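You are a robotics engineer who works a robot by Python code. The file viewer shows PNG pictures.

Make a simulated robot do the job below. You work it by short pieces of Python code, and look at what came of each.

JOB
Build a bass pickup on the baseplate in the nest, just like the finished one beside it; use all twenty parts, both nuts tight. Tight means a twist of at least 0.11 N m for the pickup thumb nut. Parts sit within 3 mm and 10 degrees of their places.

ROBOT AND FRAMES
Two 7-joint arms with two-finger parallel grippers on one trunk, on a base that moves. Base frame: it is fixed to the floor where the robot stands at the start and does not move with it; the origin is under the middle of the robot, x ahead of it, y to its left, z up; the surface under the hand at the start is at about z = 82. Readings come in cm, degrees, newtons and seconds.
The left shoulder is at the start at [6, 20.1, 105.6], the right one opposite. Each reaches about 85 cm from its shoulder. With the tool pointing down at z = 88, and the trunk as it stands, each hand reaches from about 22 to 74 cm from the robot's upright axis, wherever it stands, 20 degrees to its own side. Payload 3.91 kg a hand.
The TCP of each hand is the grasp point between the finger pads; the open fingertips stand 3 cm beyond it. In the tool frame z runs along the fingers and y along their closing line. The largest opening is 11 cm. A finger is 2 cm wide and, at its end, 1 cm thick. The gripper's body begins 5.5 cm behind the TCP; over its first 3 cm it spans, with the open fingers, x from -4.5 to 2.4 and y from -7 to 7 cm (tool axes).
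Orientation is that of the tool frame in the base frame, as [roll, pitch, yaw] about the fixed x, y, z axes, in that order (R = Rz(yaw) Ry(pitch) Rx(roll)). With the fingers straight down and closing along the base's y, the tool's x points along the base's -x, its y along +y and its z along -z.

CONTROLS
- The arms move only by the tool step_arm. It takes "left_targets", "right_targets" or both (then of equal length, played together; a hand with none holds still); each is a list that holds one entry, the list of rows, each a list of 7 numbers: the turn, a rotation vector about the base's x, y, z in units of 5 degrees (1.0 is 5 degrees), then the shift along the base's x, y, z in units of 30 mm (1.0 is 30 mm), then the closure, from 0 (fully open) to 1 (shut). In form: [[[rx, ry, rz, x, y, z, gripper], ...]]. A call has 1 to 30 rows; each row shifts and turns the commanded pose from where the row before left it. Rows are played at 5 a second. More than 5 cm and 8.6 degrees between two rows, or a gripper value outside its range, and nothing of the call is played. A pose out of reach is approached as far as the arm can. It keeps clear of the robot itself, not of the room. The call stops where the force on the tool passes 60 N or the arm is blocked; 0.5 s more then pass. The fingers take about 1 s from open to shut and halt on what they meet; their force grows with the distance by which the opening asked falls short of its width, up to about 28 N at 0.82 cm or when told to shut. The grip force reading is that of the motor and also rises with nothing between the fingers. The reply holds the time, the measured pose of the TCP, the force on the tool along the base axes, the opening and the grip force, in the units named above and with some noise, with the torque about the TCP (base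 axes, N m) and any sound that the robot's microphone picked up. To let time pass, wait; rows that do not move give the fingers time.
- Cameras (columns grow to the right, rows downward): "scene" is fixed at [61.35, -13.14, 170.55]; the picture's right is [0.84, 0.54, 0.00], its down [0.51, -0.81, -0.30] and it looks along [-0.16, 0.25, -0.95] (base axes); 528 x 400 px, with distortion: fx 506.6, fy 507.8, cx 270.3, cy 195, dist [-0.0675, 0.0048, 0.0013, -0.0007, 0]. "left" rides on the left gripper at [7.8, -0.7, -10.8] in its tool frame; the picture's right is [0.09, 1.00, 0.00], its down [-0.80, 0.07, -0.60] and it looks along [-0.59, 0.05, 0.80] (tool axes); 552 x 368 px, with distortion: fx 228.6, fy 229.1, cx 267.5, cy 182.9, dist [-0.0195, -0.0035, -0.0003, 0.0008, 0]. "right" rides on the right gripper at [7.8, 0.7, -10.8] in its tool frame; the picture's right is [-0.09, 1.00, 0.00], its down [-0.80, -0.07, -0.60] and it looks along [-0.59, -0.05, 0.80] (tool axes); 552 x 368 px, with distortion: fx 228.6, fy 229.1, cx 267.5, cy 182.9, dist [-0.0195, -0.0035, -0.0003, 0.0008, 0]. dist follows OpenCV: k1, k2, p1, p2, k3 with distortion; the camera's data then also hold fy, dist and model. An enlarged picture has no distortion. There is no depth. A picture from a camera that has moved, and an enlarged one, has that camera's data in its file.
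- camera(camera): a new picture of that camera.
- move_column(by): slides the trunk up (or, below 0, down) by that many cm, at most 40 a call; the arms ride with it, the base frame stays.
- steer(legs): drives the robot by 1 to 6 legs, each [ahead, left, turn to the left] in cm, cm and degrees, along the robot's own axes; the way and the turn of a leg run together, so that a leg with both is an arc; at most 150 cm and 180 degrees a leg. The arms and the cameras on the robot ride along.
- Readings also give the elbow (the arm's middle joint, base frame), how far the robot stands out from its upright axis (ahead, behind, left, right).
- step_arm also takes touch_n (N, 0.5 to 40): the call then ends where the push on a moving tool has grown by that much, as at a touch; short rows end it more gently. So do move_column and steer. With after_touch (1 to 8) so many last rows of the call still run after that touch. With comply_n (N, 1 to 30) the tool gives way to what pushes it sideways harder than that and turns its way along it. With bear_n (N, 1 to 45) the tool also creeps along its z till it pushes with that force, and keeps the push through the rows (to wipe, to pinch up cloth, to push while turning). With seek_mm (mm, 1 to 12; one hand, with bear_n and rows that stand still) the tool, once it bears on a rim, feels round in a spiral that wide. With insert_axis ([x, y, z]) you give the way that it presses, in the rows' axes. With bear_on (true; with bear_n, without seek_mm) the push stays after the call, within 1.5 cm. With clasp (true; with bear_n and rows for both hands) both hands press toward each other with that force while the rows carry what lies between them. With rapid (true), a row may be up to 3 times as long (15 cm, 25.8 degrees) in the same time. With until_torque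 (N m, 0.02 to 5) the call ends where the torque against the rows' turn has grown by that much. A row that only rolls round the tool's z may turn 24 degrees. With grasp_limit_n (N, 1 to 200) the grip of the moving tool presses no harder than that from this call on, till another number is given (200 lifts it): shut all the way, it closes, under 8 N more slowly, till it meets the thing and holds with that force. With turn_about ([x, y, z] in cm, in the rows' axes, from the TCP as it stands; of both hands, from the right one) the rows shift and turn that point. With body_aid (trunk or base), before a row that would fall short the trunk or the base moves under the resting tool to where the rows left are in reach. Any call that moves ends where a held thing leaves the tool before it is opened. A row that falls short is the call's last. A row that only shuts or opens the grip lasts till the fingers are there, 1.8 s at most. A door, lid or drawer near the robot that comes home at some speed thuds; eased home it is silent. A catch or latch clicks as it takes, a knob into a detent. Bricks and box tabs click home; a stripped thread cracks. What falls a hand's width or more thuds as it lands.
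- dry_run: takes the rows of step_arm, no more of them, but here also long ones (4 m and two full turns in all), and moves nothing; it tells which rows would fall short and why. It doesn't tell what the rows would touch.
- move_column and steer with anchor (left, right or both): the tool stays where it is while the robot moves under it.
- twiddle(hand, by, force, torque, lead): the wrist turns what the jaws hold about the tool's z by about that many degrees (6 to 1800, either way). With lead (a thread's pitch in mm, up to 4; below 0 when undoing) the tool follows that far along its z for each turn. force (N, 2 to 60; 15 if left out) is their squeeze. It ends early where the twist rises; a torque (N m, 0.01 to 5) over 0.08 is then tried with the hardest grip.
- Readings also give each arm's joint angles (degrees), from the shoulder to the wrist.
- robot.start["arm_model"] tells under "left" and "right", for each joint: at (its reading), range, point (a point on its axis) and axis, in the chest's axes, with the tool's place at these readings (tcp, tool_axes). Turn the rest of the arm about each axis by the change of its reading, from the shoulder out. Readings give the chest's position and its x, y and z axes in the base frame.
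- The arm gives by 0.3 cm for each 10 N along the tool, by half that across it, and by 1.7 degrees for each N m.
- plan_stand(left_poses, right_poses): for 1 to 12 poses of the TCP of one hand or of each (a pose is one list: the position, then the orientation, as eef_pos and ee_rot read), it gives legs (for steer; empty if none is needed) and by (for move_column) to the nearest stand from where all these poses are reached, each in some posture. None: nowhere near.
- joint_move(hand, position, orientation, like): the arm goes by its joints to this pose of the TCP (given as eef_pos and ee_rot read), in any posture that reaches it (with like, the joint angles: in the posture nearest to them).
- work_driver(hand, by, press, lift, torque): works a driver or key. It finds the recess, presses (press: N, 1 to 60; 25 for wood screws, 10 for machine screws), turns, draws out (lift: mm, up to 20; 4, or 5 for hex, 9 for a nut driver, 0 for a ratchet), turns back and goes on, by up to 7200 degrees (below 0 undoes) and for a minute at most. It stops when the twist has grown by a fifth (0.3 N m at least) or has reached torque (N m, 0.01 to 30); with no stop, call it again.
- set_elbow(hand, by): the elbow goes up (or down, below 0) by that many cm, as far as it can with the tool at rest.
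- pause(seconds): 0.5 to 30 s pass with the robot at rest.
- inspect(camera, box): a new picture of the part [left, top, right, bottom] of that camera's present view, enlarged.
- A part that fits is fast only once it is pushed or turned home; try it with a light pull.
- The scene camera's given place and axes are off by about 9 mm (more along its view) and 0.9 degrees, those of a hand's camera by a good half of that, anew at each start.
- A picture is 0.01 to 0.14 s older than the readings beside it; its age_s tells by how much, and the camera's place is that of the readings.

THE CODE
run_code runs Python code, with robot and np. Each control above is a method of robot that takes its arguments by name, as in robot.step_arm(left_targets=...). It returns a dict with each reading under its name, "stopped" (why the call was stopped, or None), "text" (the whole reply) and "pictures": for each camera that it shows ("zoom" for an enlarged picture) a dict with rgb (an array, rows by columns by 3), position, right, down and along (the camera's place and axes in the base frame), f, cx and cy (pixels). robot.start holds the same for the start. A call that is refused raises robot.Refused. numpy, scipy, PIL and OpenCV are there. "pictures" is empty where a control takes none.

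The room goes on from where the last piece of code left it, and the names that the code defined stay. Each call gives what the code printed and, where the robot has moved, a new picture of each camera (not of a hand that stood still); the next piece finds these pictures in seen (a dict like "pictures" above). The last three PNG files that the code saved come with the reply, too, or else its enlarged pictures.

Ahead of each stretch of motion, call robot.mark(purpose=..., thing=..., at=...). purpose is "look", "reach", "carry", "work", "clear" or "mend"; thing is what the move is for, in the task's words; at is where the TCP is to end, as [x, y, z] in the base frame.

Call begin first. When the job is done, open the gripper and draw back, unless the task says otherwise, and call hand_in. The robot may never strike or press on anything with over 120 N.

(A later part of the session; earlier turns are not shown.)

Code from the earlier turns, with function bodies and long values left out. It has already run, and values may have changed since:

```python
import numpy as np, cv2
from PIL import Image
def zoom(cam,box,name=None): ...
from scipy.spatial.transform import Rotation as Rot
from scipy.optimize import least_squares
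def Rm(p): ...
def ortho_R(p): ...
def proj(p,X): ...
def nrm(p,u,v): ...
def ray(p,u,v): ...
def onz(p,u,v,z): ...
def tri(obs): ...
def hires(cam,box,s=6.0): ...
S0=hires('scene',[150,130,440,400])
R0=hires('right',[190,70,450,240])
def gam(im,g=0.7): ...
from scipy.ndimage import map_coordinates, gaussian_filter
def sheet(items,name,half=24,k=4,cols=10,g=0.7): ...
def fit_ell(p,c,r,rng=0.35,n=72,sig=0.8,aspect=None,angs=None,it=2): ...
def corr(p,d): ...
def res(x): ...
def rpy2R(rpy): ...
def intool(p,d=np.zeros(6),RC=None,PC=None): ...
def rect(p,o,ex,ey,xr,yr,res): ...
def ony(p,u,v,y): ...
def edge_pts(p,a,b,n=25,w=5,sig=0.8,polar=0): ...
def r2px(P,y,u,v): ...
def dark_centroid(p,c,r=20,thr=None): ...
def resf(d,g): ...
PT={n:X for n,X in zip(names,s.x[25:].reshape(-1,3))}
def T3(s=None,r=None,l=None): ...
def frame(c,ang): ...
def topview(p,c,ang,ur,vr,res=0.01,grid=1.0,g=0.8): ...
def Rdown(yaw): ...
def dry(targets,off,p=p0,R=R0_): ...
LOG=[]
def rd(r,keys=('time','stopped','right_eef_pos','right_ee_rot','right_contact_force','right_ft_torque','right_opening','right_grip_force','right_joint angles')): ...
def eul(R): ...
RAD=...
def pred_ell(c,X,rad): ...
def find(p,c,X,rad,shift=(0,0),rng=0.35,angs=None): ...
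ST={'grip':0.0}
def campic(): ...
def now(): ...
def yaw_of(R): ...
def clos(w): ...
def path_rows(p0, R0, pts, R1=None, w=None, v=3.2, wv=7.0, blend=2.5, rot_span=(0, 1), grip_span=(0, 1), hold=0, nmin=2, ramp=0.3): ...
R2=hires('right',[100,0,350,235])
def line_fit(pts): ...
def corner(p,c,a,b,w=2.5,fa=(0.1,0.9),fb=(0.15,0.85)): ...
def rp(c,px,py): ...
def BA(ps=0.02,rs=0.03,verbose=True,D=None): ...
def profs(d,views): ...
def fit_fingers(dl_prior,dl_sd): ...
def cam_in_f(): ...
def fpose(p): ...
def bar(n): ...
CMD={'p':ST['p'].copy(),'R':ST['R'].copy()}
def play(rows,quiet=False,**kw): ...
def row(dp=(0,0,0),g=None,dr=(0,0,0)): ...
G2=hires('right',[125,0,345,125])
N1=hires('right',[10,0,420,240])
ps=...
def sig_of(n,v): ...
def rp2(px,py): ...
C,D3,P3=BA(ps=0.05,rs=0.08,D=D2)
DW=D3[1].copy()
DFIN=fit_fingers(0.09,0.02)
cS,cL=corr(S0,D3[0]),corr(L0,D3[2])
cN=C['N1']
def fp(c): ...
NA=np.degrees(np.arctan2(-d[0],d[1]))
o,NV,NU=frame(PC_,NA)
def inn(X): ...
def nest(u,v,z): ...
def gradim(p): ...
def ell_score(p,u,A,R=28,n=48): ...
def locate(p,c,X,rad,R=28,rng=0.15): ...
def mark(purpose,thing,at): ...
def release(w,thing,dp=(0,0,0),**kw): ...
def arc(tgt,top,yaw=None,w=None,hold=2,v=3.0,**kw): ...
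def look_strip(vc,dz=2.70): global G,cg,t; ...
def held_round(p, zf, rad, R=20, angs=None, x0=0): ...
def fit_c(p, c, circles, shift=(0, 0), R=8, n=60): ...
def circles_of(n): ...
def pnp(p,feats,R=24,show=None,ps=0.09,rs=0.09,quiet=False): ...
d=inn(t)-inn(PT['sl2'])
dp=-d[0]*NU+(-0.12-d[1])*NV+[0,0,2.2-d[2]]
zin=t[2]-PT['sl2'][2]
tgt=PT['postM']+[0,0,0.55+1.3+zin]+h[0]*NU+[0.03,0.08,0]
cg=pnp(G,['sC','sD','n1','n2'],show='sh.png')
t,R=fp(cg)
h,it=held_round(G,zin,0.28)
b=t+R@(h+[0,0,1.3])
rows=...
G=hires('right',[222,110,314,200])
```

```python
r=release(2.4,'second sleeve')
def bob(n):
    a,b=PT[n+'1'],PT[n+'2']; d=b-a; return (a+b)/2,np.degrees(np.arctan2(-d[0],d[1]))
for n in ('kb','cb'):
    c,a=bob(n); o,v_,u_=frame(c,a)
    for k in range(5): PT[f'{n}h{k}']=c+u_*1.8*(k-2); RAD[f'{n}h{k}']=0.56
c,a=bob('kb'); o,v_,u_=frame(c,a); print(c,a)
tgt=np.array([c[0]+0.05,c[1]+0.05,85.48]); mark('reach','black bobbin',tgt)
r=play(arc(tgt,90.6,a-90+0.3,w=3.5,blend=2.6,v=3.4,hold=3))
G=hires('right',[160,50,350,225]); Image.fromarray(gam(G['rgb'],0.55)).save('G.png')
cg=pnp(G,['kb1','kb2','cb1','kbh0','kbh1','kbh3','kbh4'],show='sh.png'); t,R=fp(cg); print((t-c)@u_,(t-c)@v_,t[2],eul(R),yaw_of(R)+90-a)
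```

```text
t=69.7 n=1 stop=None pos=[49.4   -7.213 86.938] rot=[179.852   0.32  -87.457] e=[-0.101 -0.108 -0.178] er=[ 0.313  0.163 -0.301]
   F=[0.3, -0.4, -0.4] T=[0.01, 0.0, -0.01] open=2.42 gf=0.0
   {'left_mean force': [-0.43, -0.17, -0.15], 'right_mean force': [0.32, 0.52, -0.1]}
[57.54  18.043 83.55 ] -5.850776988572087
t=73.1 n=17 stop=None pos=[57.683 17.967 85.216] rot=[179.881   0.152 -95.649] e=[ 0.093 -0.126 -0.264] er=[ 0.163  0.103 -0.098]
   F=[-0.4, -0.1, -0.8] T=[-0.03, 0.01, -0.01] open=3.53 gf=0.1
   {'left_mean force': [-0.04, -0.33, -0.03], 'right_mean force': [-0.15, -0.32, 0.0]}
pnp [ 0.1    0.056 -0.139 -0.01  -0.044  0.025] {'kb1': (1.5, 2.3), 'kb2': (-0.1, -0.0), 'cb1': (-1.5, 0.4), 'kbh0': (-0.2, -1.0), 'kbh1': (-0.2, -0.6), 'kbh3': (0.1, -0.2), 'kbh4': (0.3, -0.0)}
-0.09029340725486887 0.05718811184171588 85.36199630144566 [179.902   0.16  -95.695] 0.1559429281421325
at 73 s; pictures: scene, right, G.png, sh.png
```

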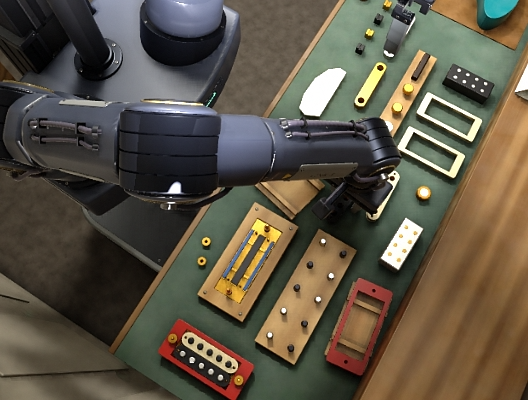

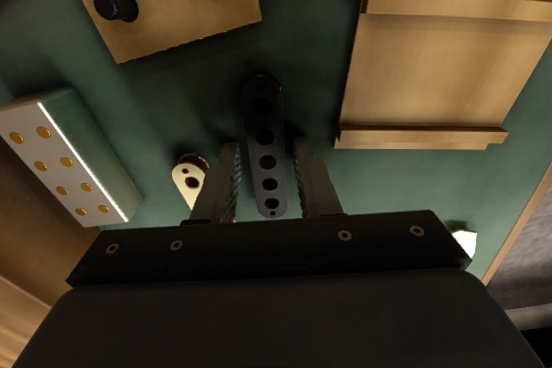

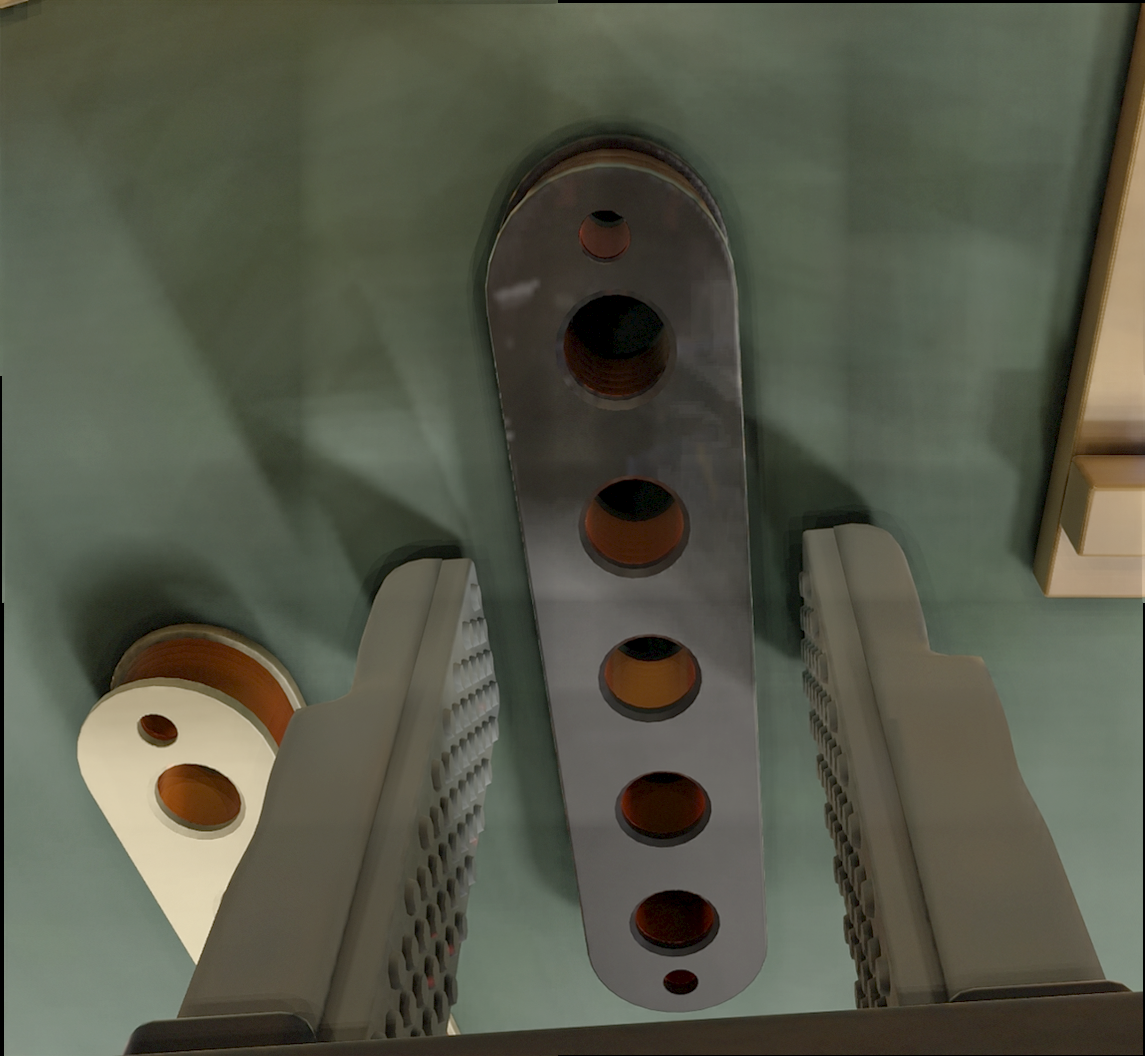

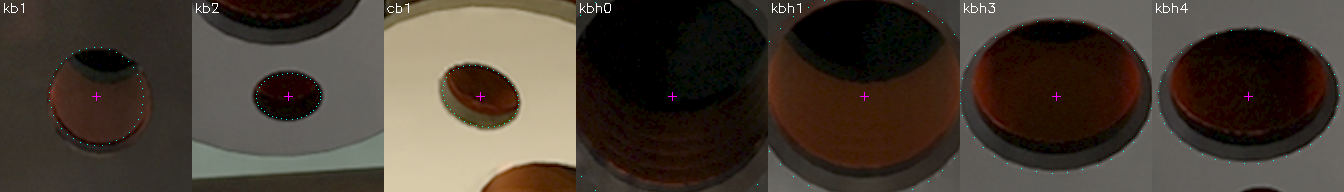

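```python
RAD.update(kb1=.218,kb2=.218,cb1=.218,cb2=.218)
r=play([row(0.07*u_-0.05*v_+[0,0,-0.15],dr=(0,0,-0.1)),row()]+[row(g=1)]*2,grasp_limit_n=16)
def held_bobbin(p,z0,show=None):
    # pose of the held bobbin's top in the finger frame: x, y, z, yaw, pitch
    q=intool(p,DFIN); xs=[4.605,3.6,1.8,0,-1.8,-3.6,-4.605]; rs=[.218,.56,.56,.56,.56,.56,.218]
    def P(s):
        R=Rot.from_euler('zy',[s[3],s[4]],degrees=True).as_matrix(); return np.array([s[:3]+R@[x,0,0] for x in xs])
    s=np.array([0,0,z0,0,0.])
    for it,RR in enumerate((18,6,3)):
        X=P(s); ob=np.array([proj(q,x)+fit_c(p,q,[(x,r_,(0,360))],R=RR) for x,r_ in zip(X,rs)])
        f=lambda s:np.concatenate([(proj(q,P(s))-ob).ravel(),[s[4]/0.4]])
        so=least_squares(f,s,loss='cauchy',f_scale=1.0); s=so.x
    print('held',s,np.abs(so.fun[:-1].reshape(-1,2)).max(1).round(1))
    return s,P(s)
if 2.0<r['right_opening']<2.4:
    tgt=nest(0.03,-1.195,84.93+0.45+1.5+1.66+0.12); mark('carry','black bobbin',nest(0,-1.195,87.1))
    r=play(arc(tgt,90.9,NA-90+0.2,blend=2.0,v=2.8,hold=3))
    G=hires('right',[150,0,400,225]); Image.fromarray(gam(cv2.resize(G['rgb'],None,fx=0.75,fy=0.75,interpolation=cv2.INTER_AREA),0.55)).save('G.png')
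    cg=pnp(G,['postM','pinFM','pinFP','sC','sD','n1','n2'],show='sh.png'); t,R=fp(cg); print(inn(t),eul(R),t-CMD['p'])
    s,P=held_bobbin(G,1.66)
    print('feet vs pins',inn(t+R@(P[0]+[0,0,1.5]))-inn(PT['pinNM']),inn(t+R@(P[-1]+[0,0,1.5]))-inn(PT['pinNP']))
```

```text
t=75.1 n=4 stop=None pos=[57.586 18.047 85.319] rot=[179.796   0.035 -95.656] e=[ 0.039 -0.121 -0.011] er=[ 0.055  0.2   -0.005]
   F=[-0.9, 0.3, 2.2] T=[0.0, 0.0, 0.04] open=2.28 gf=14.1
   {'left_mean force': [0.0, 0.04, -0.03], 'right_mean force': [-0.13, 0.04, 0.72]}
t=78.6 n=17 stop=None pos=[48.017 -0.829 88.485] rot=[179.852   0.294 -87.725] e=[ 0.033 -0.066 -0.175] er=[ 0.288  0.161 -0.468]
   F=[-0.5, 0.8, -0.1] T=[0.02, -0.02, -0.03] open=2.28 gf=14.3
   {'left_mean force': [-0.42, 0.58, -0.13], 'right_mean force': [0.08, -0.49, -0.46]}
pnp [ 0.128  0.029 -0.032  0.324  0.039 -0.112] {'postM': (-0.3, 1.6), 'pinFM': (3.2, 3.9), 'pinFP': (-4.3, -0.2), 'sD': (-1.1, -4.7), 'n1': (0.1, -1.4), 'n2': (0.3, -1.7)}
[-0.082 -1.305 88.485] [179.859  -0.031 -87.611] [-0.105 -0.117 -0.175]
held [-0.069 -0.002  1.79   0.145 -0.058] [5.7 2.8 2.2 0.6 0.4 0.2 0.7]
feet vs pins [-0.012 -0.132  0.266] [-0.015 -0.095  0.271]
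at 79 s; pictures: scene, right, G.png, sh.png
```

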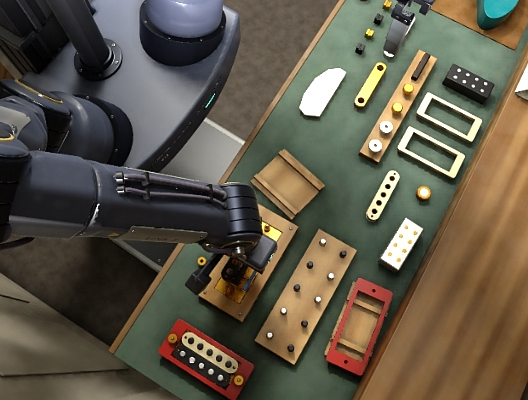

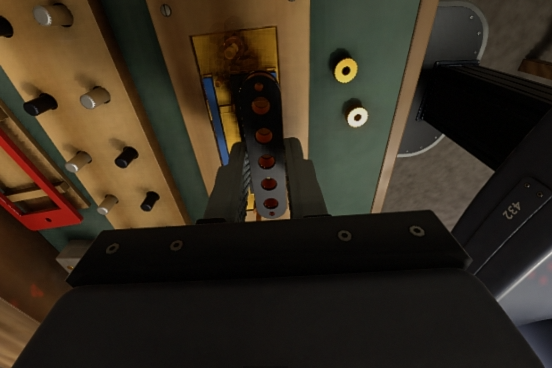

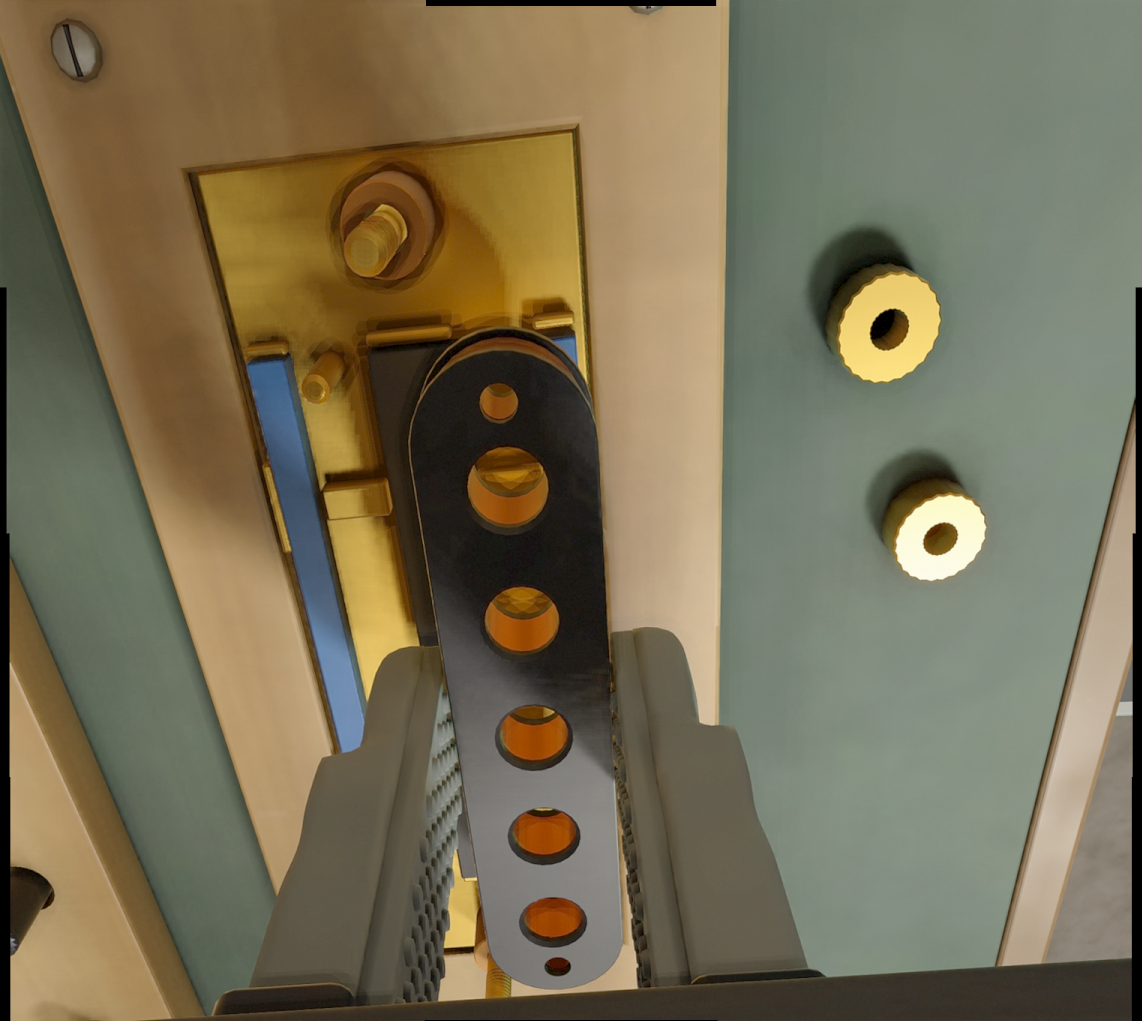

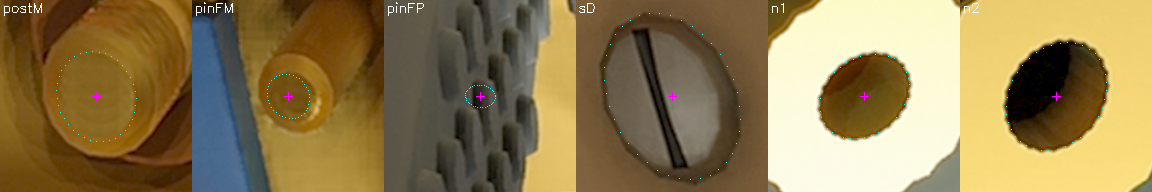

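```python
def woodgreen(p):
    if '_wg' not in p:
        f=gaussian_filter(p['rgb'].astype(np.float32),(0.8,0.8,0))+6
        p['_wg']=np.log(f[...,0]/f[...,1]); p['_lum']=np.log(f.mean(-1))
    return p['_wg']
def line_obs(p,c,A,B,out,w=14,n=40):
    # points of a wood/green edge; 'out' points to the green side
    wg=woodgreen(p); H,W=wg.shape; X=A+np.linspace(0,1,n)[:,None]*(B-A); cz=(X-c['position'])@ortho_R(c)[:,2]; X=X[cz>3]
    res_=[]
    for x in X:
        u=proj(c,x); t_=proj(c,x+(B-A)*1e-3)-u; t_/=np.linalg.norm(t_); nn=np.array([-t_[1],t_[0]])
        if (proj(c,x+0.01*out)-u)@nn<0: nn=-nn
        if not(w+10<u[0]<W-w-10 and w+25<u[1]<H-w-10): continue
        ss=np.arange(-w-6,w+6.01,0.25); pr=0;pl=0
        for k in(-4,-2,0,2,4):
            P=u+ss[:,None]*nn+k*t_; pr=pr+map_coordinates(p['rgb'][...,0].astype(np.float32) if False else wg,[P[:,1],P[:,0]],order=1)/5; pl=pl+map_coordinates(p['_lum'],[P[:,1],P[:,0]],order=1)/5
        g=-np.gradient(gaussian_filter(pr,3)); g[:24]=0; g[-24:]=0; i=g.argmax()
        a,b=pr[i-20:i-10].mean(),pr[i+10:i+20].mean()
        if a>0.12 and b<0.02 and a-b>0.22 and pl[i+10:i+20].mean()>np.log(16): res_.append((u+ss[i]*nn,nn,x))
    return res_
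ZN=83.42
LINES={'near':[nest(-9.3,-4.45,ZN),nest(9.3,-4.45,ZN),-NV],'far':[nest(-9.3,4.45,ZN),nest(9.3,4.45,ZN),NV],'endP':[nest(9.5,-4.2,ZN),nest(9.5,4.2,ZN),NU]}
for nm_,(p,c) in {'N1':(N1,cN),'S0':(S0,cS),'G2':(G2,C['G2']),'R2':(R2,C['R2'])}.items():
    for k,(A,B,o) in LINES.items():
        ob=line_obs(p,c,A,B,o,w=14 if nm_!='S0' else 5,n=80)
        if len(ob)>8:
            Q=np.array([inn(onz(c,*q[0],ZN)) for q in ob]); a,b=(0,1) if k!='endP' else (1,0)
            l=np.polyfit(Q[:,a],Q[:,b],1); e=Q[:,b]-np.polyval(l,Q[:,a]); m=np.abs(e)<2.5*np.median(np.abs(e))+.002; l=np.polyfit(Q[m,a],Q[m,b],1)
            print(nm_,k,len(ob),Q[:,a].min().round(1),Q[:,a].max().round(1),'slope deg',np.degrees(l[0]).round(3),'offset',l[1].round(3),e[m].std().round(4))
```

```text
N1 near 66 -7.9 7.4 slope deg -0.062 offset -4.495 0.0016
N1 far 33 -2.5 5.1 slope deg -0.024 offset 4.515 0.01
S0 near 80 -9.3 9.3 slope deg 0.011 offset -4.519 0.0029
S0 far 80 -9.3 9.3 slope deg -0.028 offset 4.587 0.0038
S0 endP 80 -4.2 4.2 slope deg 0.107 offset 9.514 0.0049
G2 endP 47 -4.2 4.2 slope deg 0.062 offset 9.497 0.003
R2 far 18 5.3 9.3 slope deg 0.013 offset 4.533 0.0013
R2 endP 69 -4.2 4.2 slope deg 0.076 offset 9.498 0.0025
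at 79 s; pictures: none, as the robot has not moved
```

```python
LINES={'near':[nest(-9.3,-4.490,ZN),nest(9.3,-4.500,ZN),-NV],'far':[nest(-9.3,4.52,ZN),nest(9.3,4.515,ZN),NV],'endP':[nest(9.494,-4.2,ZN),nest(9.503,4.2,ZN),NU]}
_circ=circles_of
def circles_of(n):
    if n[:3] in('kbh','cbh'): return [(PT[n],.56,(0,360)),(PT[n]-[0,0,.16],.505,(0,360))]
    return _circ(n)
def hidden(c,X,w):
    # is X behind a finger or the gripper's body?
    t,R=fp(c); o=R.T@(c['position']-t); x=R.T@(X-t)
    for s in np.linspace(0.3,1,60):
        q=o+s*(x-o)
        if abs(q[0])<1.15 and -6<q[2]<3.1 and w/2-0.15<abs(q[1])<w/2+(1.2 if q[2]>0 else 1.6): return True
        if q[0]<2.55 and -9<q[2]<-5.3 and abs(q[1])<5.5: return True
    return False
def pnp(p,feats,R=24,show=None,ps=0.1,rs=0.1,quiet=False,lines=('near','far','endP'),w=None):
    c=corr(p,DW); H,W=p['rgb'].shape[:2]; fs=[]; w=LOG[-1]['right_opening'] if w is None else w
    for n in feats:
        u,A=pred_ell(c,PT[n],RAD[n]); m=np.abs(A).max()*0.7
        if m<u[0]<W-m and m+15<u[1]<H-m and not hidden(c,PT[n],w): fs.append((n,u,A))
    S=sum(gaussian_filter(ell_score(p,u,A,R),1.5) for n,u,A in fs); j,i=np.unravel_index(S.argmax(),S.shape); sh=np.array([i-R,j-R],float)
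    c2=c
    for it in range(3):
        ob=[];items=[];lo=[]
        for n,u,A in fs:
            dv=fit_c(p,c2,circles_of(n),shift=sh if it==0 else (0,0),R=(10,6,4)[it]); cc=proj(c2,PT[n])+dv
            ob.append((n,cc,2.5 if n[:2] in('pn','pf') or n in('sA','sB','sC','sD') else 1.5 if n[:2] in('pi','po') else 1.0)); items.append((p,cc,A,n))
        for k in lines:
            A_,B_,o=LINES[k]; lo+=[(k,q[0],q[1]) for q in line_obs(p,c2,A_,B_,o,w=(26,8,4)[it],n=40) if not hidden(c2,q[2],w)]
        def f(d):
            cc=corr(c,d); out=[((proj(cc,np.array([PT[n] for n,_,_ in ob]))-np.array([o[1] for o in ob]))/np.array([o[2] for o in ob])[:,None]).ravel()]
            Rc=ortho_R(cc)
            for k in lines:
                q=[l for l in lo if l[0]==k]
                if q:
                    A_,B_,_=LINES[k]; nn=np.cross(A_-cc['position'],B_-cc['position'])@Rc; nn/=np.hypot(nn[0],nn[1]); U=np.array([l[1] for l in q])
                    out.append(((U[:,0]-p['cx'])*nn[0]+(U[:,1]-p['cy'])*nn[1]+p['f']*nn[2])/2.5)
            return np.concatenate(out+[d[:3]/ps,d[3:]/rs])
        s=least_squares(f,np.zeros(6),loss='soft_l1' if it==0 else 'cauchy',f_scale=1.5); c2=corr(c,s.x)
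    if not quiet:
        e=s.fun[2*len(ob):-6]*2.5; i=0; ls={}
        for k in lines:
            m=sum(l[0]==k for l in lo)
            if m: ls[k]=(m,round(float(np.median(e[i:i+m])),1),round(float(e[i:i+m].std()),1)); i+=m
        print('pnp',s.x.round(2),{o[0]:tuple(np.round(e*o[2],1).tolist()) for o,e in zip(ob,s.fun[:2*len(ob)].reshape(-1,2))},ls)
    if show: sheet(items,show,half=48,k=2,cols=min(8,len(items)),g=0.55)
    return c2
def held_bobbin(p,z0):
    q=intool(p,DFIN); xs=[4.605,3.6,1.8,0,-1.8,-3.6,-4.605]
    def P(s):
        R=Rot.from_euler('zy',[s[3],s[4]],degrees=True).as_matrix(); return np.array([s[:3]+R@[x,0,0] for x in xs])
    s=np.array([0,0,z0,0,0.]); F=(0,360); dz=np.array([0,0,.16])
    for it,RR in enumerate((18,6,3)):
        X=P(s); ob=np.array([proj(q,x)+fit_c(p,q,[(x,.218,F),(x+dz,.205,F)] if k in(0,6) else [(x,.56,F),(x+dz,.505,F)],R=RR) for k,x in enumerate(X)])
        f=lambda s:np.concatenate([(proj(q,P(s))-ob).ravel(),[s[4]/0.4]])
        so=least_squares(f,s,loss='cauchy',f_scale=1.0); s=so.x
    print('held',s,np.abs(so.fun[:-1].reshape(-1,2)).max(1).round(1))
    return s,P(s)
cg=pnp(G,['postM','pinFM','sC','sD','n1','n2']); t,R=fp(cg); print(inn(t),eul(R),t-CMD['p'])
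s,P=held_bobbin(G,1.72)
print('feet vs pins',inn(t+R@(P[0]+[0,0,1.5]))-inn(PT['pinNM']),inn(t+R@(P[-1]+[0,0,1.5]))-inn(PT['pinNP']))
Image.fromarray(topview(cg,nest(0,0,83.8),NA,(-7.5,0),(-2.8,2.8),0.008,g=0.55,grid=0.5)).save('t1.png')
```

```text
pnp [ 0.13 -0.03 -0.03  0.19  0.06 -0.06] {'postM': (-2.3, 2.8), 'pinFM': (3.9, 1.1), 'sD': (-3.9, -2.8), 'n1': (-0.2, -0.4), 'n2': (-0.2, -0.4)} {'near': (21, 0.2, 0.2), 'far': (27, 0.0, 0.2)}
[-0.104 -1.312 88.462] [179.826   0.105 -87.644] [-0.111 -0.139 -0.198]
held [0.01  0.005 1.684 0.169 0.143] [0.6 2.7 2.7 0.3 0.4 0.6 0.4]
feet vs pins [-0.105 -0.151  0.355] [-0.108 -0.105  0.349]
at 79 s; pictures: t1.png
```

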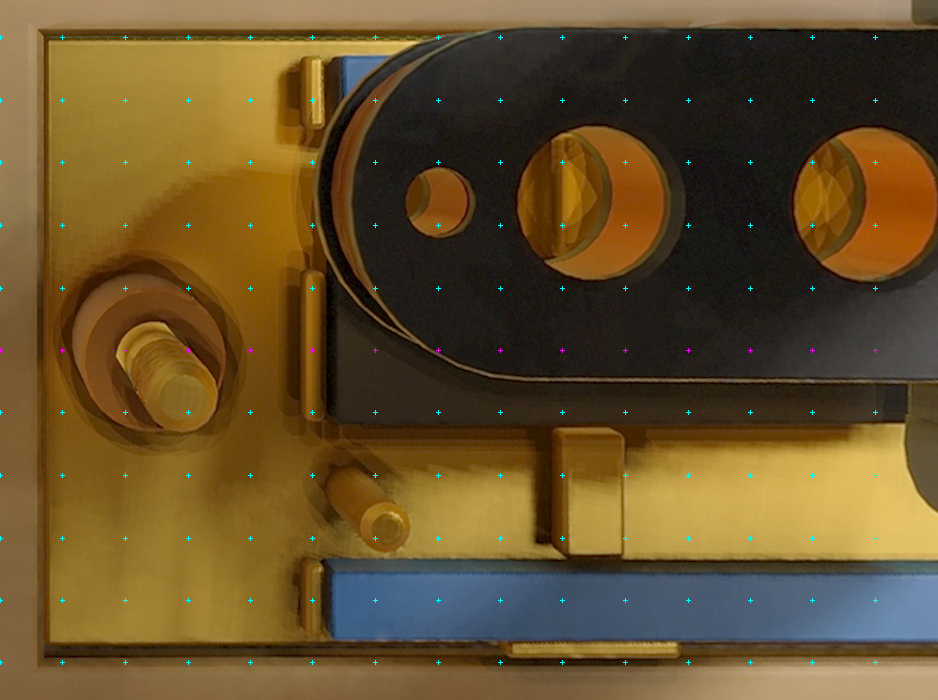

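```python
rows=[row(0.07*NU+0.10*NV+[0,0,-0.08],dr=(0,0,-0.1)),row((0,0,-0.1))]+[row((0,0,-0.12))]*3+[row((0,0,-0.2))]*3+[row((0,0,-0.12))]*2+[row()]*3
r=play(rows,touch_n=7)
G=hires('right',[150,0,400,225]); Image.fromarray(gam(cv2.resize(G['rgb'],None,fx=0.6,fy=0.6,interpolation=cv2.INTER_AREA),0.55)).save('G.png')
cg=pnp(G,['sC','sD','n1','n2','postM']); t,R=fp(cg); print(inn(t),eul(R),t-CMD['p'])
s,P=held_bobbin(G,1.69); print([inn(t+R@P[k]) for k in (0,-1)])
```

```text
t=81.4 n=13 stop=None pos=[47.917 -0.862 87.1  ] rot=[179.868   0.329 -87.557] e=[-0.164 -0.173 -0.18 ] er=[ 0.323  0.146 -0.2  ]
   F=[0.4, 0.6, -0.3] T=[0.03, -0.01, 0.01] open=2.28 gf=14.5
   {'left_mean force': [-0.14, 0.05, 0.13], 'right_mean force': [0.06, 0.51, -0.32]}
pnp [-0.06  0.03 -0.04  0.1   0.    0.  ] {'sD': (-4.0, -2.2), 'n1': (-0.6, -0.1), 'n2': (-0.1, -0.0), 'postM': (-2.3, 3.1)} {'near': (19, 0.3, 0.2), 'far': (24, 0.2, 0.2)}
[-0.091 -1.211 87.135] [179.857   0.228 -87.555] [-0.107 -0.196 -0.145]
held [0.01  0.006 1.685 0.168 0.001] [0.5 3.  3.  0.2 0.2 0.4 0.5]
[array([-4.699, -1.243, 85.432]), array([ 4.511, -1.2  , 85.468])]
at 81 s; pictures: scene, right, G.png
```

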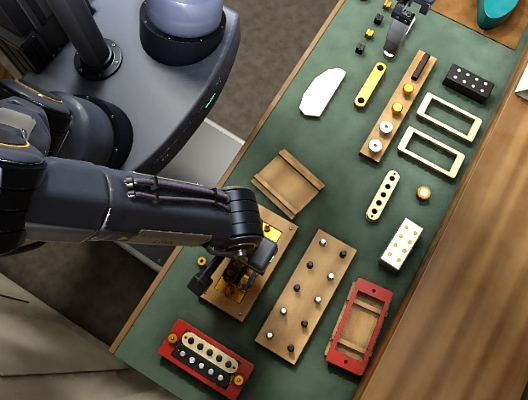

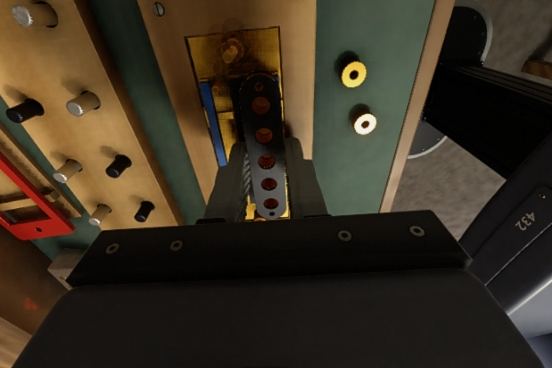

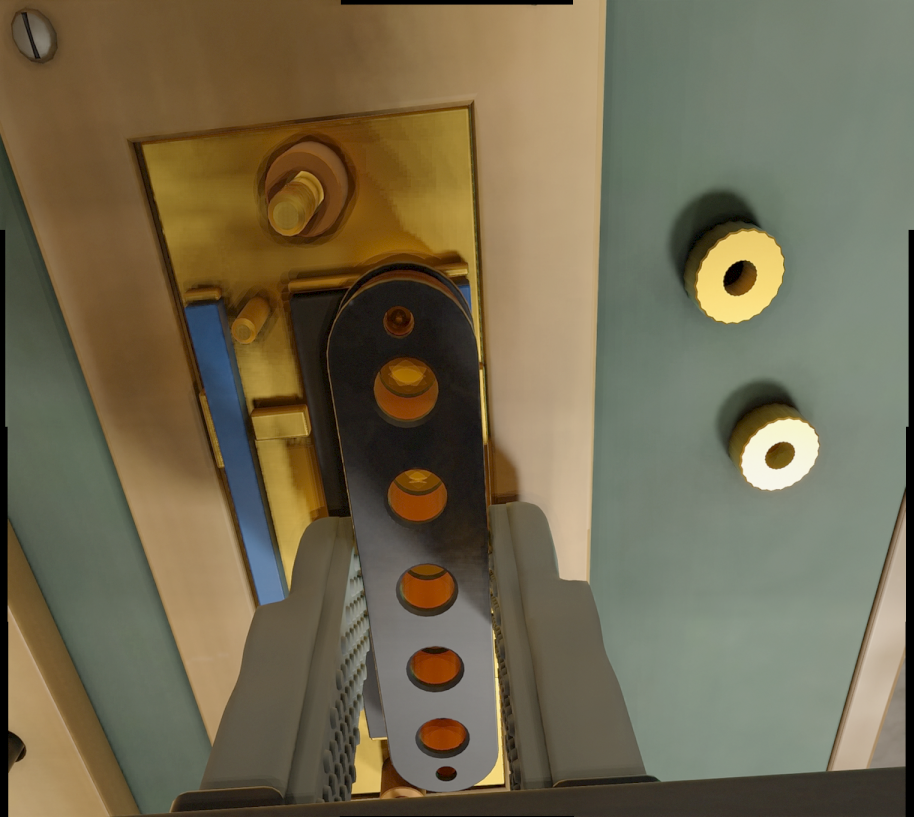

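```python
CMD['p']=CMD['p']+[-0.03,-0.13,-0.14]; CMD['R']=Rot.from_rotvec(np.radians([0.15,0.12,-0.2])).as_matrix()@CMD['R']
r=release(3.1,'black bobbin',dp=[0,0,-0.04])
c,a=bob('cb'); o,v_,u_=frame(c,a); print(c,a)
tgt=np.array([c[0],c[1],86.25]); mark('reach','cream bobbin',tgt)
rows=arc(tgt,90.6,a-90,w=3.4,blend=2.6,v=3.4,hold=3); print(robot.dry_run(right_targets=[rows])['text'])
r=play(rows)
G=hires('right',[200,55,330,225]); Image.fromarray(gam(cv2.resize(G['rgb'],None,fx=0.7,fy=0.7,interpolation=cv2.INTER_AREA),0.7)).save('G.png')
s,P=held_bobbin(G,2.7); print(ST['p'],ST['R']@s[:3]+ST['p']-c)
```

```text
t=82.4 n=1 stop=None pos=[48.05  -0.772 87.075] rot=[179.883   0.22  -87.554] e=[-0.     0.047 -0.025] er=[0.064 0.006 0.002]
   F=[0.1, 0.1, 0.4] T=[-0.01, -0.03, 0.01] open=3.08 gf=0.1
[62.857 22.285 83.549] 2.8473899556711535
every row is in reach
t=85.9 n=17 stop=None pos=[62.818 22.517 85.971] rot=[-179.786   -0.139  -87.055] e=[-0.039  0.232 -0.279] er=[-0.128 -0.221  0.098]
   F=[0.1, 0.4, 0.1] T=[0.01, -0.03, 0.0] open=3.49 gf=0.0
   {'left_mean force': [-0.15, -0.31, -0.01], 'right_mean force': [0.15, -0.04, -0.29]}
held [-0.021 -0.026  2.518  0.114  0.042] [3.3 0.5 0.3 0.1 0.  0.5 2.2]
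[62.818 22.517 85.971] [-0.005  0.249 -0.096]
at 86 s; pictures: scene, right, G.png
```

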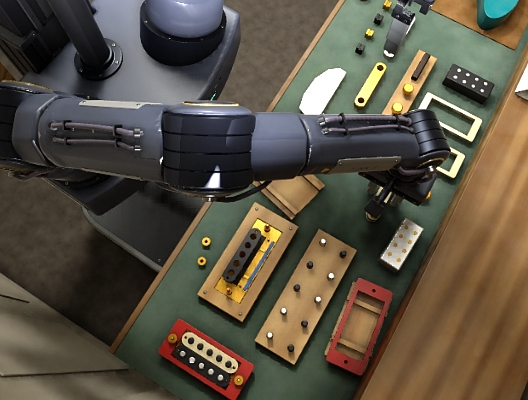

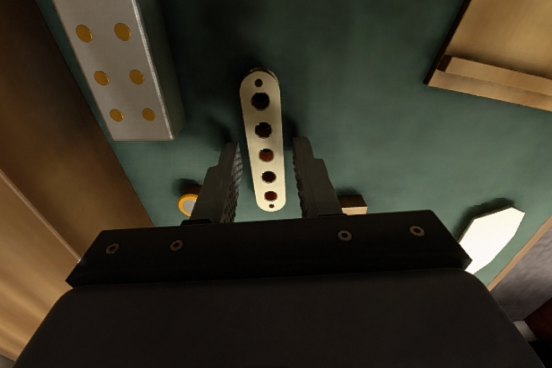

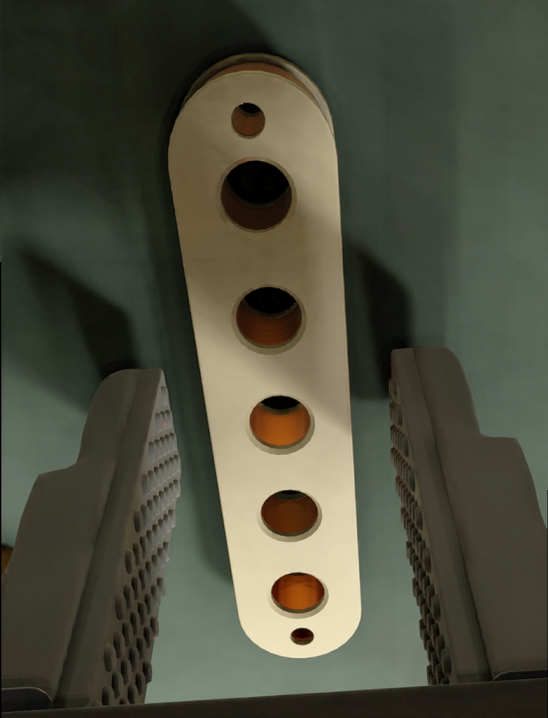

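```python
r=play([row([0.02,0.0,0.15]),row(),row()]+[row(g=1)]*2,grasp_limit_n=16)
if 2.0<r['right_opening']<2.4:
    tgt=nest(-0.04,1.19,84.93+0.65+1.5+2.67); mark('carry','cream bobbin',nest(0,1.19,88.5))
    r=play(arc(tgt,92.2,NA-90,blend=2.0,v=2.8,hold=3))
    G=hires('right',[170,0,420,225]); Image.fromarray(gam(cv2.resize(G['rgb'],None,fx=0.7,fy=0.7,interpolation=cv2.INTER_AREA),0.6)).save('G.png')
    cg=pnp(G,['postM','sC','sD','n1','n2']); t,R=fp(cg); print(inn(t),eul(R),t-CMD['p'])
    s,P=held_bobbin(G,2.67); Rb=Rot.from_euler('zy',s[3:5],degrees=True).as_matrix()
    print('feet',inn(t+R@(P[0]+Rb@[0,0,1.5])),inn(t+R@(P[-1]+Rb@[0,0,1.5])))
    Image.fromarray(topview(cg,nest(0,0,85.43),NA,(-7.5,6),(-2.8,2.8),0.01,g=0.55,grid=0.5)).save('t1.png')
```

```text
t=88.0 n=5 stop=None pos=[62.944 22.348 86.27 ] rot=[179.859  -0.114 -87.077] e=[ 0.067  0.063 -0.13 ] er=[-0.121  0.135  0.076]
   F=[-0.6, -0.1, 0.1] T=[0.03, -0.02, -0.02] open=2.29 gf=14.1
   {'left_mean force': [-0.01, 0.1, 0.07], 'right_mean force': [-0.1, -0.04, -0.08]}
t=92.1 n=19 stop=None pos=[50.423 -0.704 89.593] rot=[-179.965    0.039  -87.499] e=[ 0.053  0.023 -0.157] er=[ 0.041 -0.033 -0.043]
   F=[-0.1, -0.2, -1.0] T=[-0.01, 0.0, 0.0] open=2.29 gf=14.1
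   {'left_mean force': [-0.03, 0.1, 0.13], 'right_mean force': [0.4, 0.13, -0.81]}
pnp [ 0.04  0.02 -0.08  0.24  0.07  0.  ] {'postM': (-3.0, 1.6), 'n1': (0.2, -0.2), 'n2': (0.2, -0.4)} {'near': (34, -0.0, 0.3), 'far': (4, 0.2, 0.1)}
[-0.089  1.18  89.634] [179.956  -0.19  -87.456] [-0.008 -0.049 -0.116]
held [0.026 0.009 2.637 0.139 0.087] [0.2 0.1 0.9 1.1 0.4 0.2 2.6]
feet [-4.735  1.156 85.52 ] [ 4.474  1.179 85.475]
at 92 s; pictures: scene, right, G.png, t1.png
```

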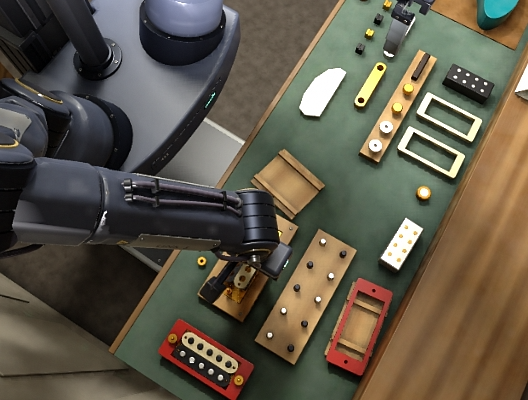

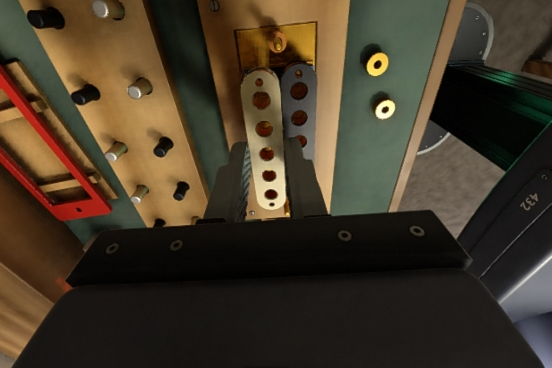

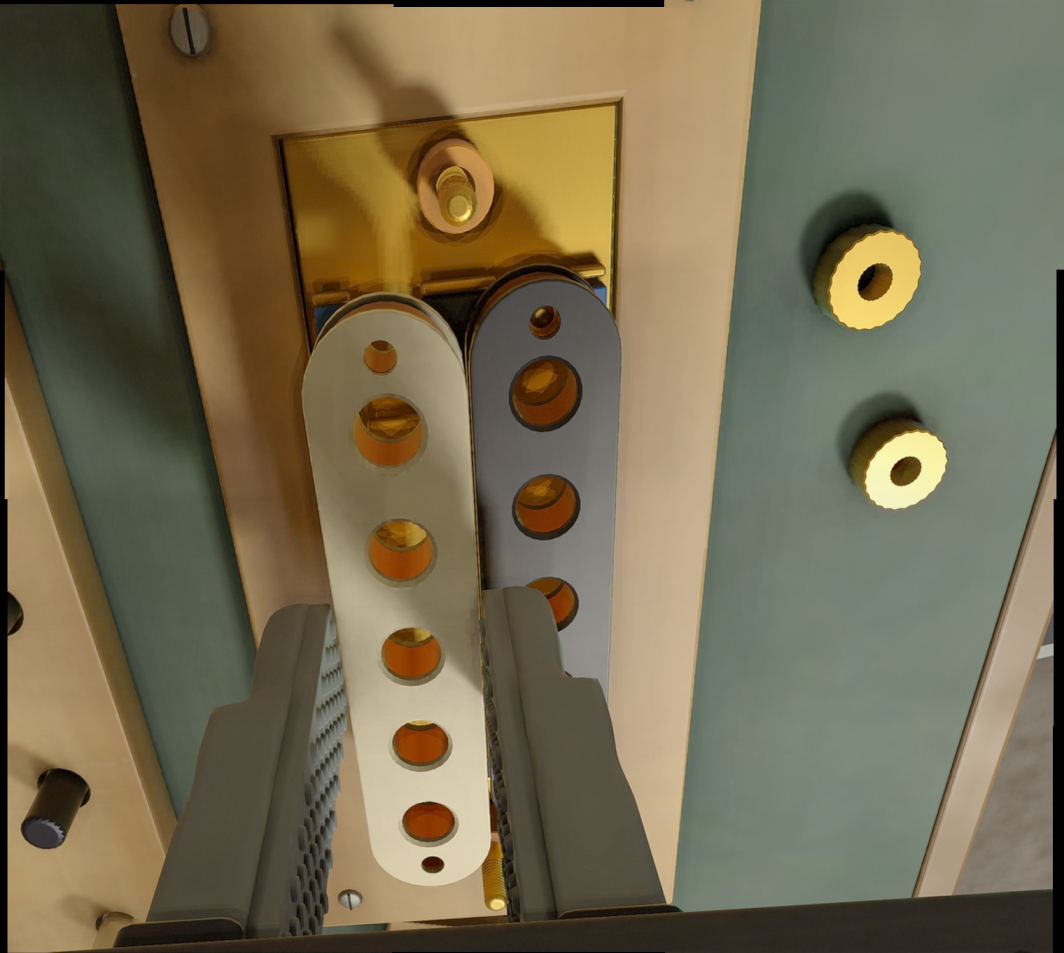

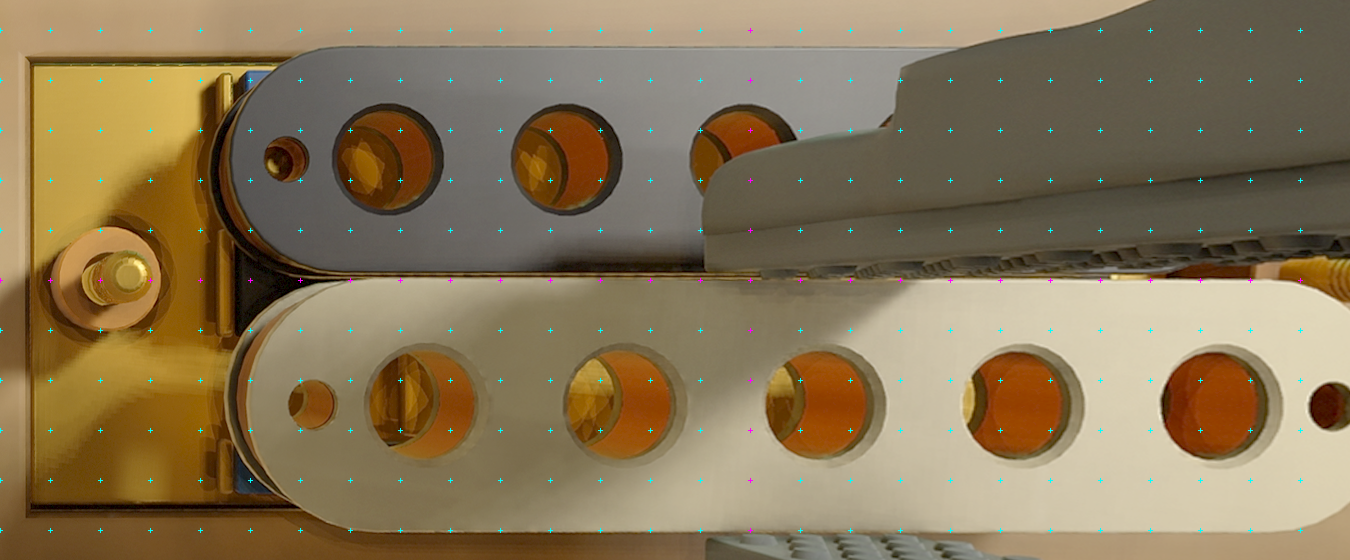

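```python
rows=[row(0.10*NU+0.02*NV+[0,0,-0.08]),row((0,0,-0.2)),row((0,0,-0.2))]+[row((0,0,-0.12))]*6+[row()]*3
r=play(rows,touch_n=6)
G=hires('right',[200,20,400,225])
cg=pnp(G,['postM','n1','n2']); t,R=fp(cg); print(inn(t),eul(R),t-CMD['p'])
s,P=held_bobbin(G,2.64); Rb=Rot.from_euler('zy',s[3:5],degrees=True).as_matrix()
print('feet',inn(t+R@(P[0]+Rb@[0,0,1.5])),inn(t+R@(P[-1]+Rb@[0,0,1.5])))
Image.fromarray(topview(cg,nest(0,0,85.43),NA,(-7.5,6),(-2.8,2.8),0.01,g=0.55,grid=0.5)).save('t1.png')
```

```text
t=94.7 n=12 stop=None pos=[50.391 -0.555 88.582] rot=[-179.975    0.034  -87.426] e=[0.006 0.072 0.032] er=[ 0.035 -0.024  0.03 ]
   F=[1.8, -2.3, -0.5] T=[-0.08, -0.04, 0.07] open=2.29 gf=14.0
   {'left_mean force': [0.09, 0.09, 0.03], 'right_mean force': [0.5, -1.88, -0.35]}
pnp [ 0.03 -0.11 -0.01 -0.01 -0.    0.1 ] {'postM': (-4.0, -2.5), 'n1': (-0.5, -0.0), 'n2': (0.0, 0.7)} {'near': (29, 0.2, 0.2), 'far': (6, 0.4, 0.1)}
[ 0.044  1.18  88.53 ] [179.968   0.052 -87.508] [-0.029 -0.018 -0.02 ]
held [-0.031  0.001  2.715  0.105  0.08 ] [2.9 0.6 0.2 0.1 0.1 0.5 1.8]
feet [-4.528  1.165 84.317] [ 4.682  1.19  84.313]
at 95 s; pictures: scene, right, t1.png
```

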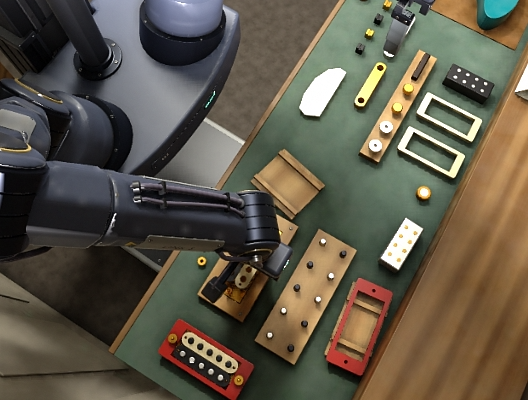

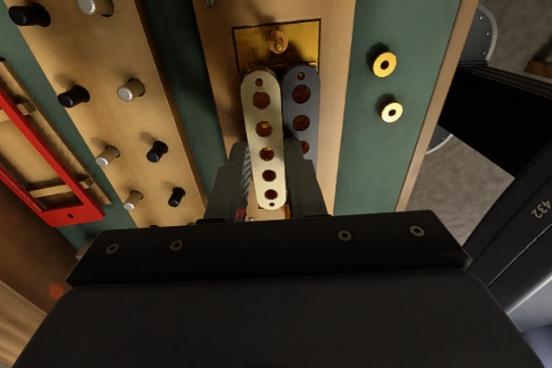

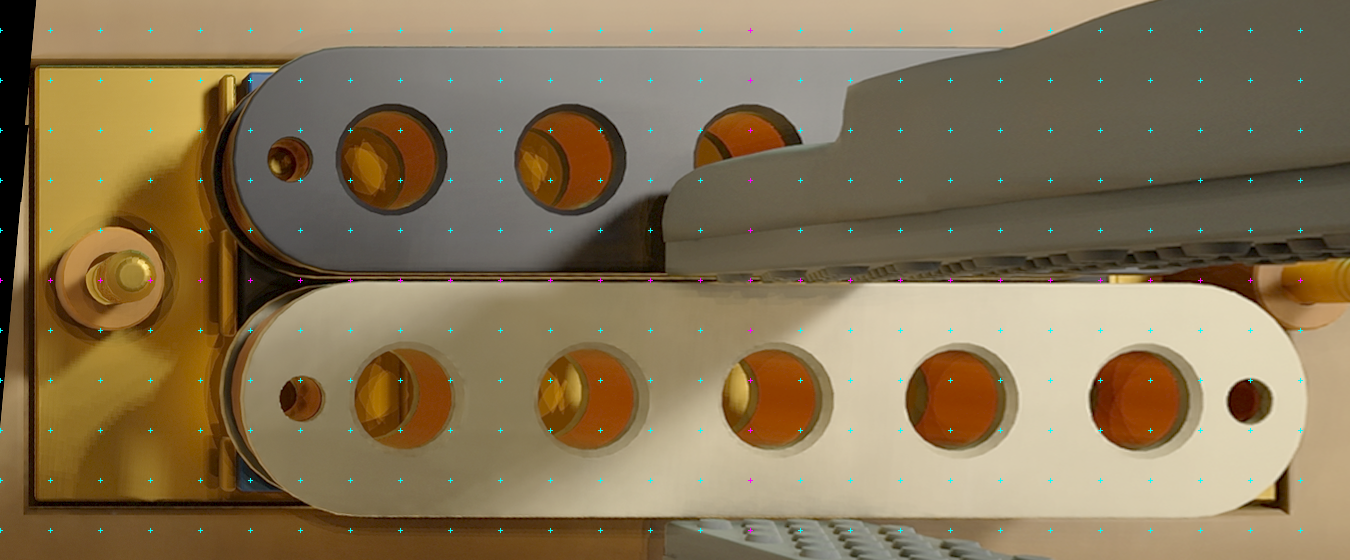

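```python
r=play([row(-0.05*NU+[0,0,-0.05]),row()],quiet=True)
r=release(3.0,'cream bobbin')
HC=np.mean([PT[n] for n in ps],0); d=PT['pn5']+PT['pf5']-PT['pn1']-PT['pf1']; HA=np.degrees(np.arctan2(-d[0],d[1])); _,HV,HU=frame(HC,HA); print(HC,HA)
def hold_(u,v,z=83.42): q=HC+u*HU+v*HV; q[2]=z; return q
HL={'hn':[hold_(-10.8,-3.72),hold_(10.8,-3.72),-HV],'hf':[hold_(-10.8,3.72),hold_(10.8,3.72),HV],'hP':[hold_(11,-3.5),hold_(11,3.5),HU]}
for nm_,(p,c) in {'N1':(N1,cN),'S0':(S0,cS),'R2':(R2,C['R2']),'R0':(R0,C['R0'])}.items():
    for k,(A,B,o) in HL.items():
        ob=line_obs(p,c,A,B,o,w=14 if nm_ in('N1','R2') else 5,n=80)
        if len(ob)>8:
            Q=np.array([onz(c,*q[0],83.42)-HC for q in ob]); Q=np.stack([Q@HU,Q@HV],1); a,b=(0,1) if k!='hP' else (1,0)
            l=np.polyfit(Q[:,a],Q[:,b],1); e=Q[:,b]-np.polyval(l,Q[:,a]); m=np.abs(e)<2.5*np.median(np.abs(e))+.002; l=np.polyfit(Q[m,a],Q[m,b],1)
            print(nm_,k,len(ob),'slope deg',np.degrees(l[0]).round(3),'offset',l[1].round(3),e[m].std().round(4))
tgt=PT['pf1']+[0,0,2.5]; mark('reach','black pole piece',tgt)
r=play(arc(tgt,90.4,NA-90,w=2.0,blend=1.8,v=3.0,hold=3))
G=hires('right',[170,95,400,225]); Image.fromarray(gam(cv2.resize(G['rgb'],None,fx=0.7,fy=0.7,interpolation=cv2.INTER_AREA),0.6)).save('G.png')
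Z=zoom('scene',[212,225,287,295],'z1.png')
```

```text
t=96.1 n=1 stop=None pos=[50.451 -0.654 88.532] rot=[179.879   0.049 -87.482] e=[0.064 0.023 0.032] er=[ 0.044  0.123 -0.026]
   F=[0.0, -1.0, 0.6] T=[-0.04, 0.03, 0.0] open=2.98 gf=0.1
   {'left_mean force': [-0.2, -0.01, -0.19], 'right_mean force': [-0.28, 0.08, 0.01]}
[60.637 -0.237 85.186] 2.5775191795731534
N1 hf 38 slope deg 0.11 offset 3.912 0.003
S0 hn 80 slope deg 0.027 offset -3.802 0.003
S0 hf 80 slope deg 0.026 offset 3.859 0.001
S0 hP 80 slope deg -0.148 offset 11.025 0.0031
R2 hP 37 slope deg 0.007 offset 11.012 0.0
R0 hf 80 slope deg 0.024 offset 3.917 0.0052
R0 hP 27 slope deg 0.019 offset 11.029 0.0
t=98.6 n=12 stop=None pos=[63.16  -9.189 87.626] rot=[-179.827    0.275  -87.521] e=[ 0.121 -0.071 -0.06 ] er=[ 0.282 -0.16  -0.066]
   F=[0.3, -0.1, 0.4] T=[0.02, -0.04, 0.0] open=1.97 gf=0.1
   {'left_mean force': [-0.19, -0.24, 0.1], 'right_mean force': [0.03, -0.06, -0.02]}
at 99 s; pictures: scene, right, G.png, z1.png
```

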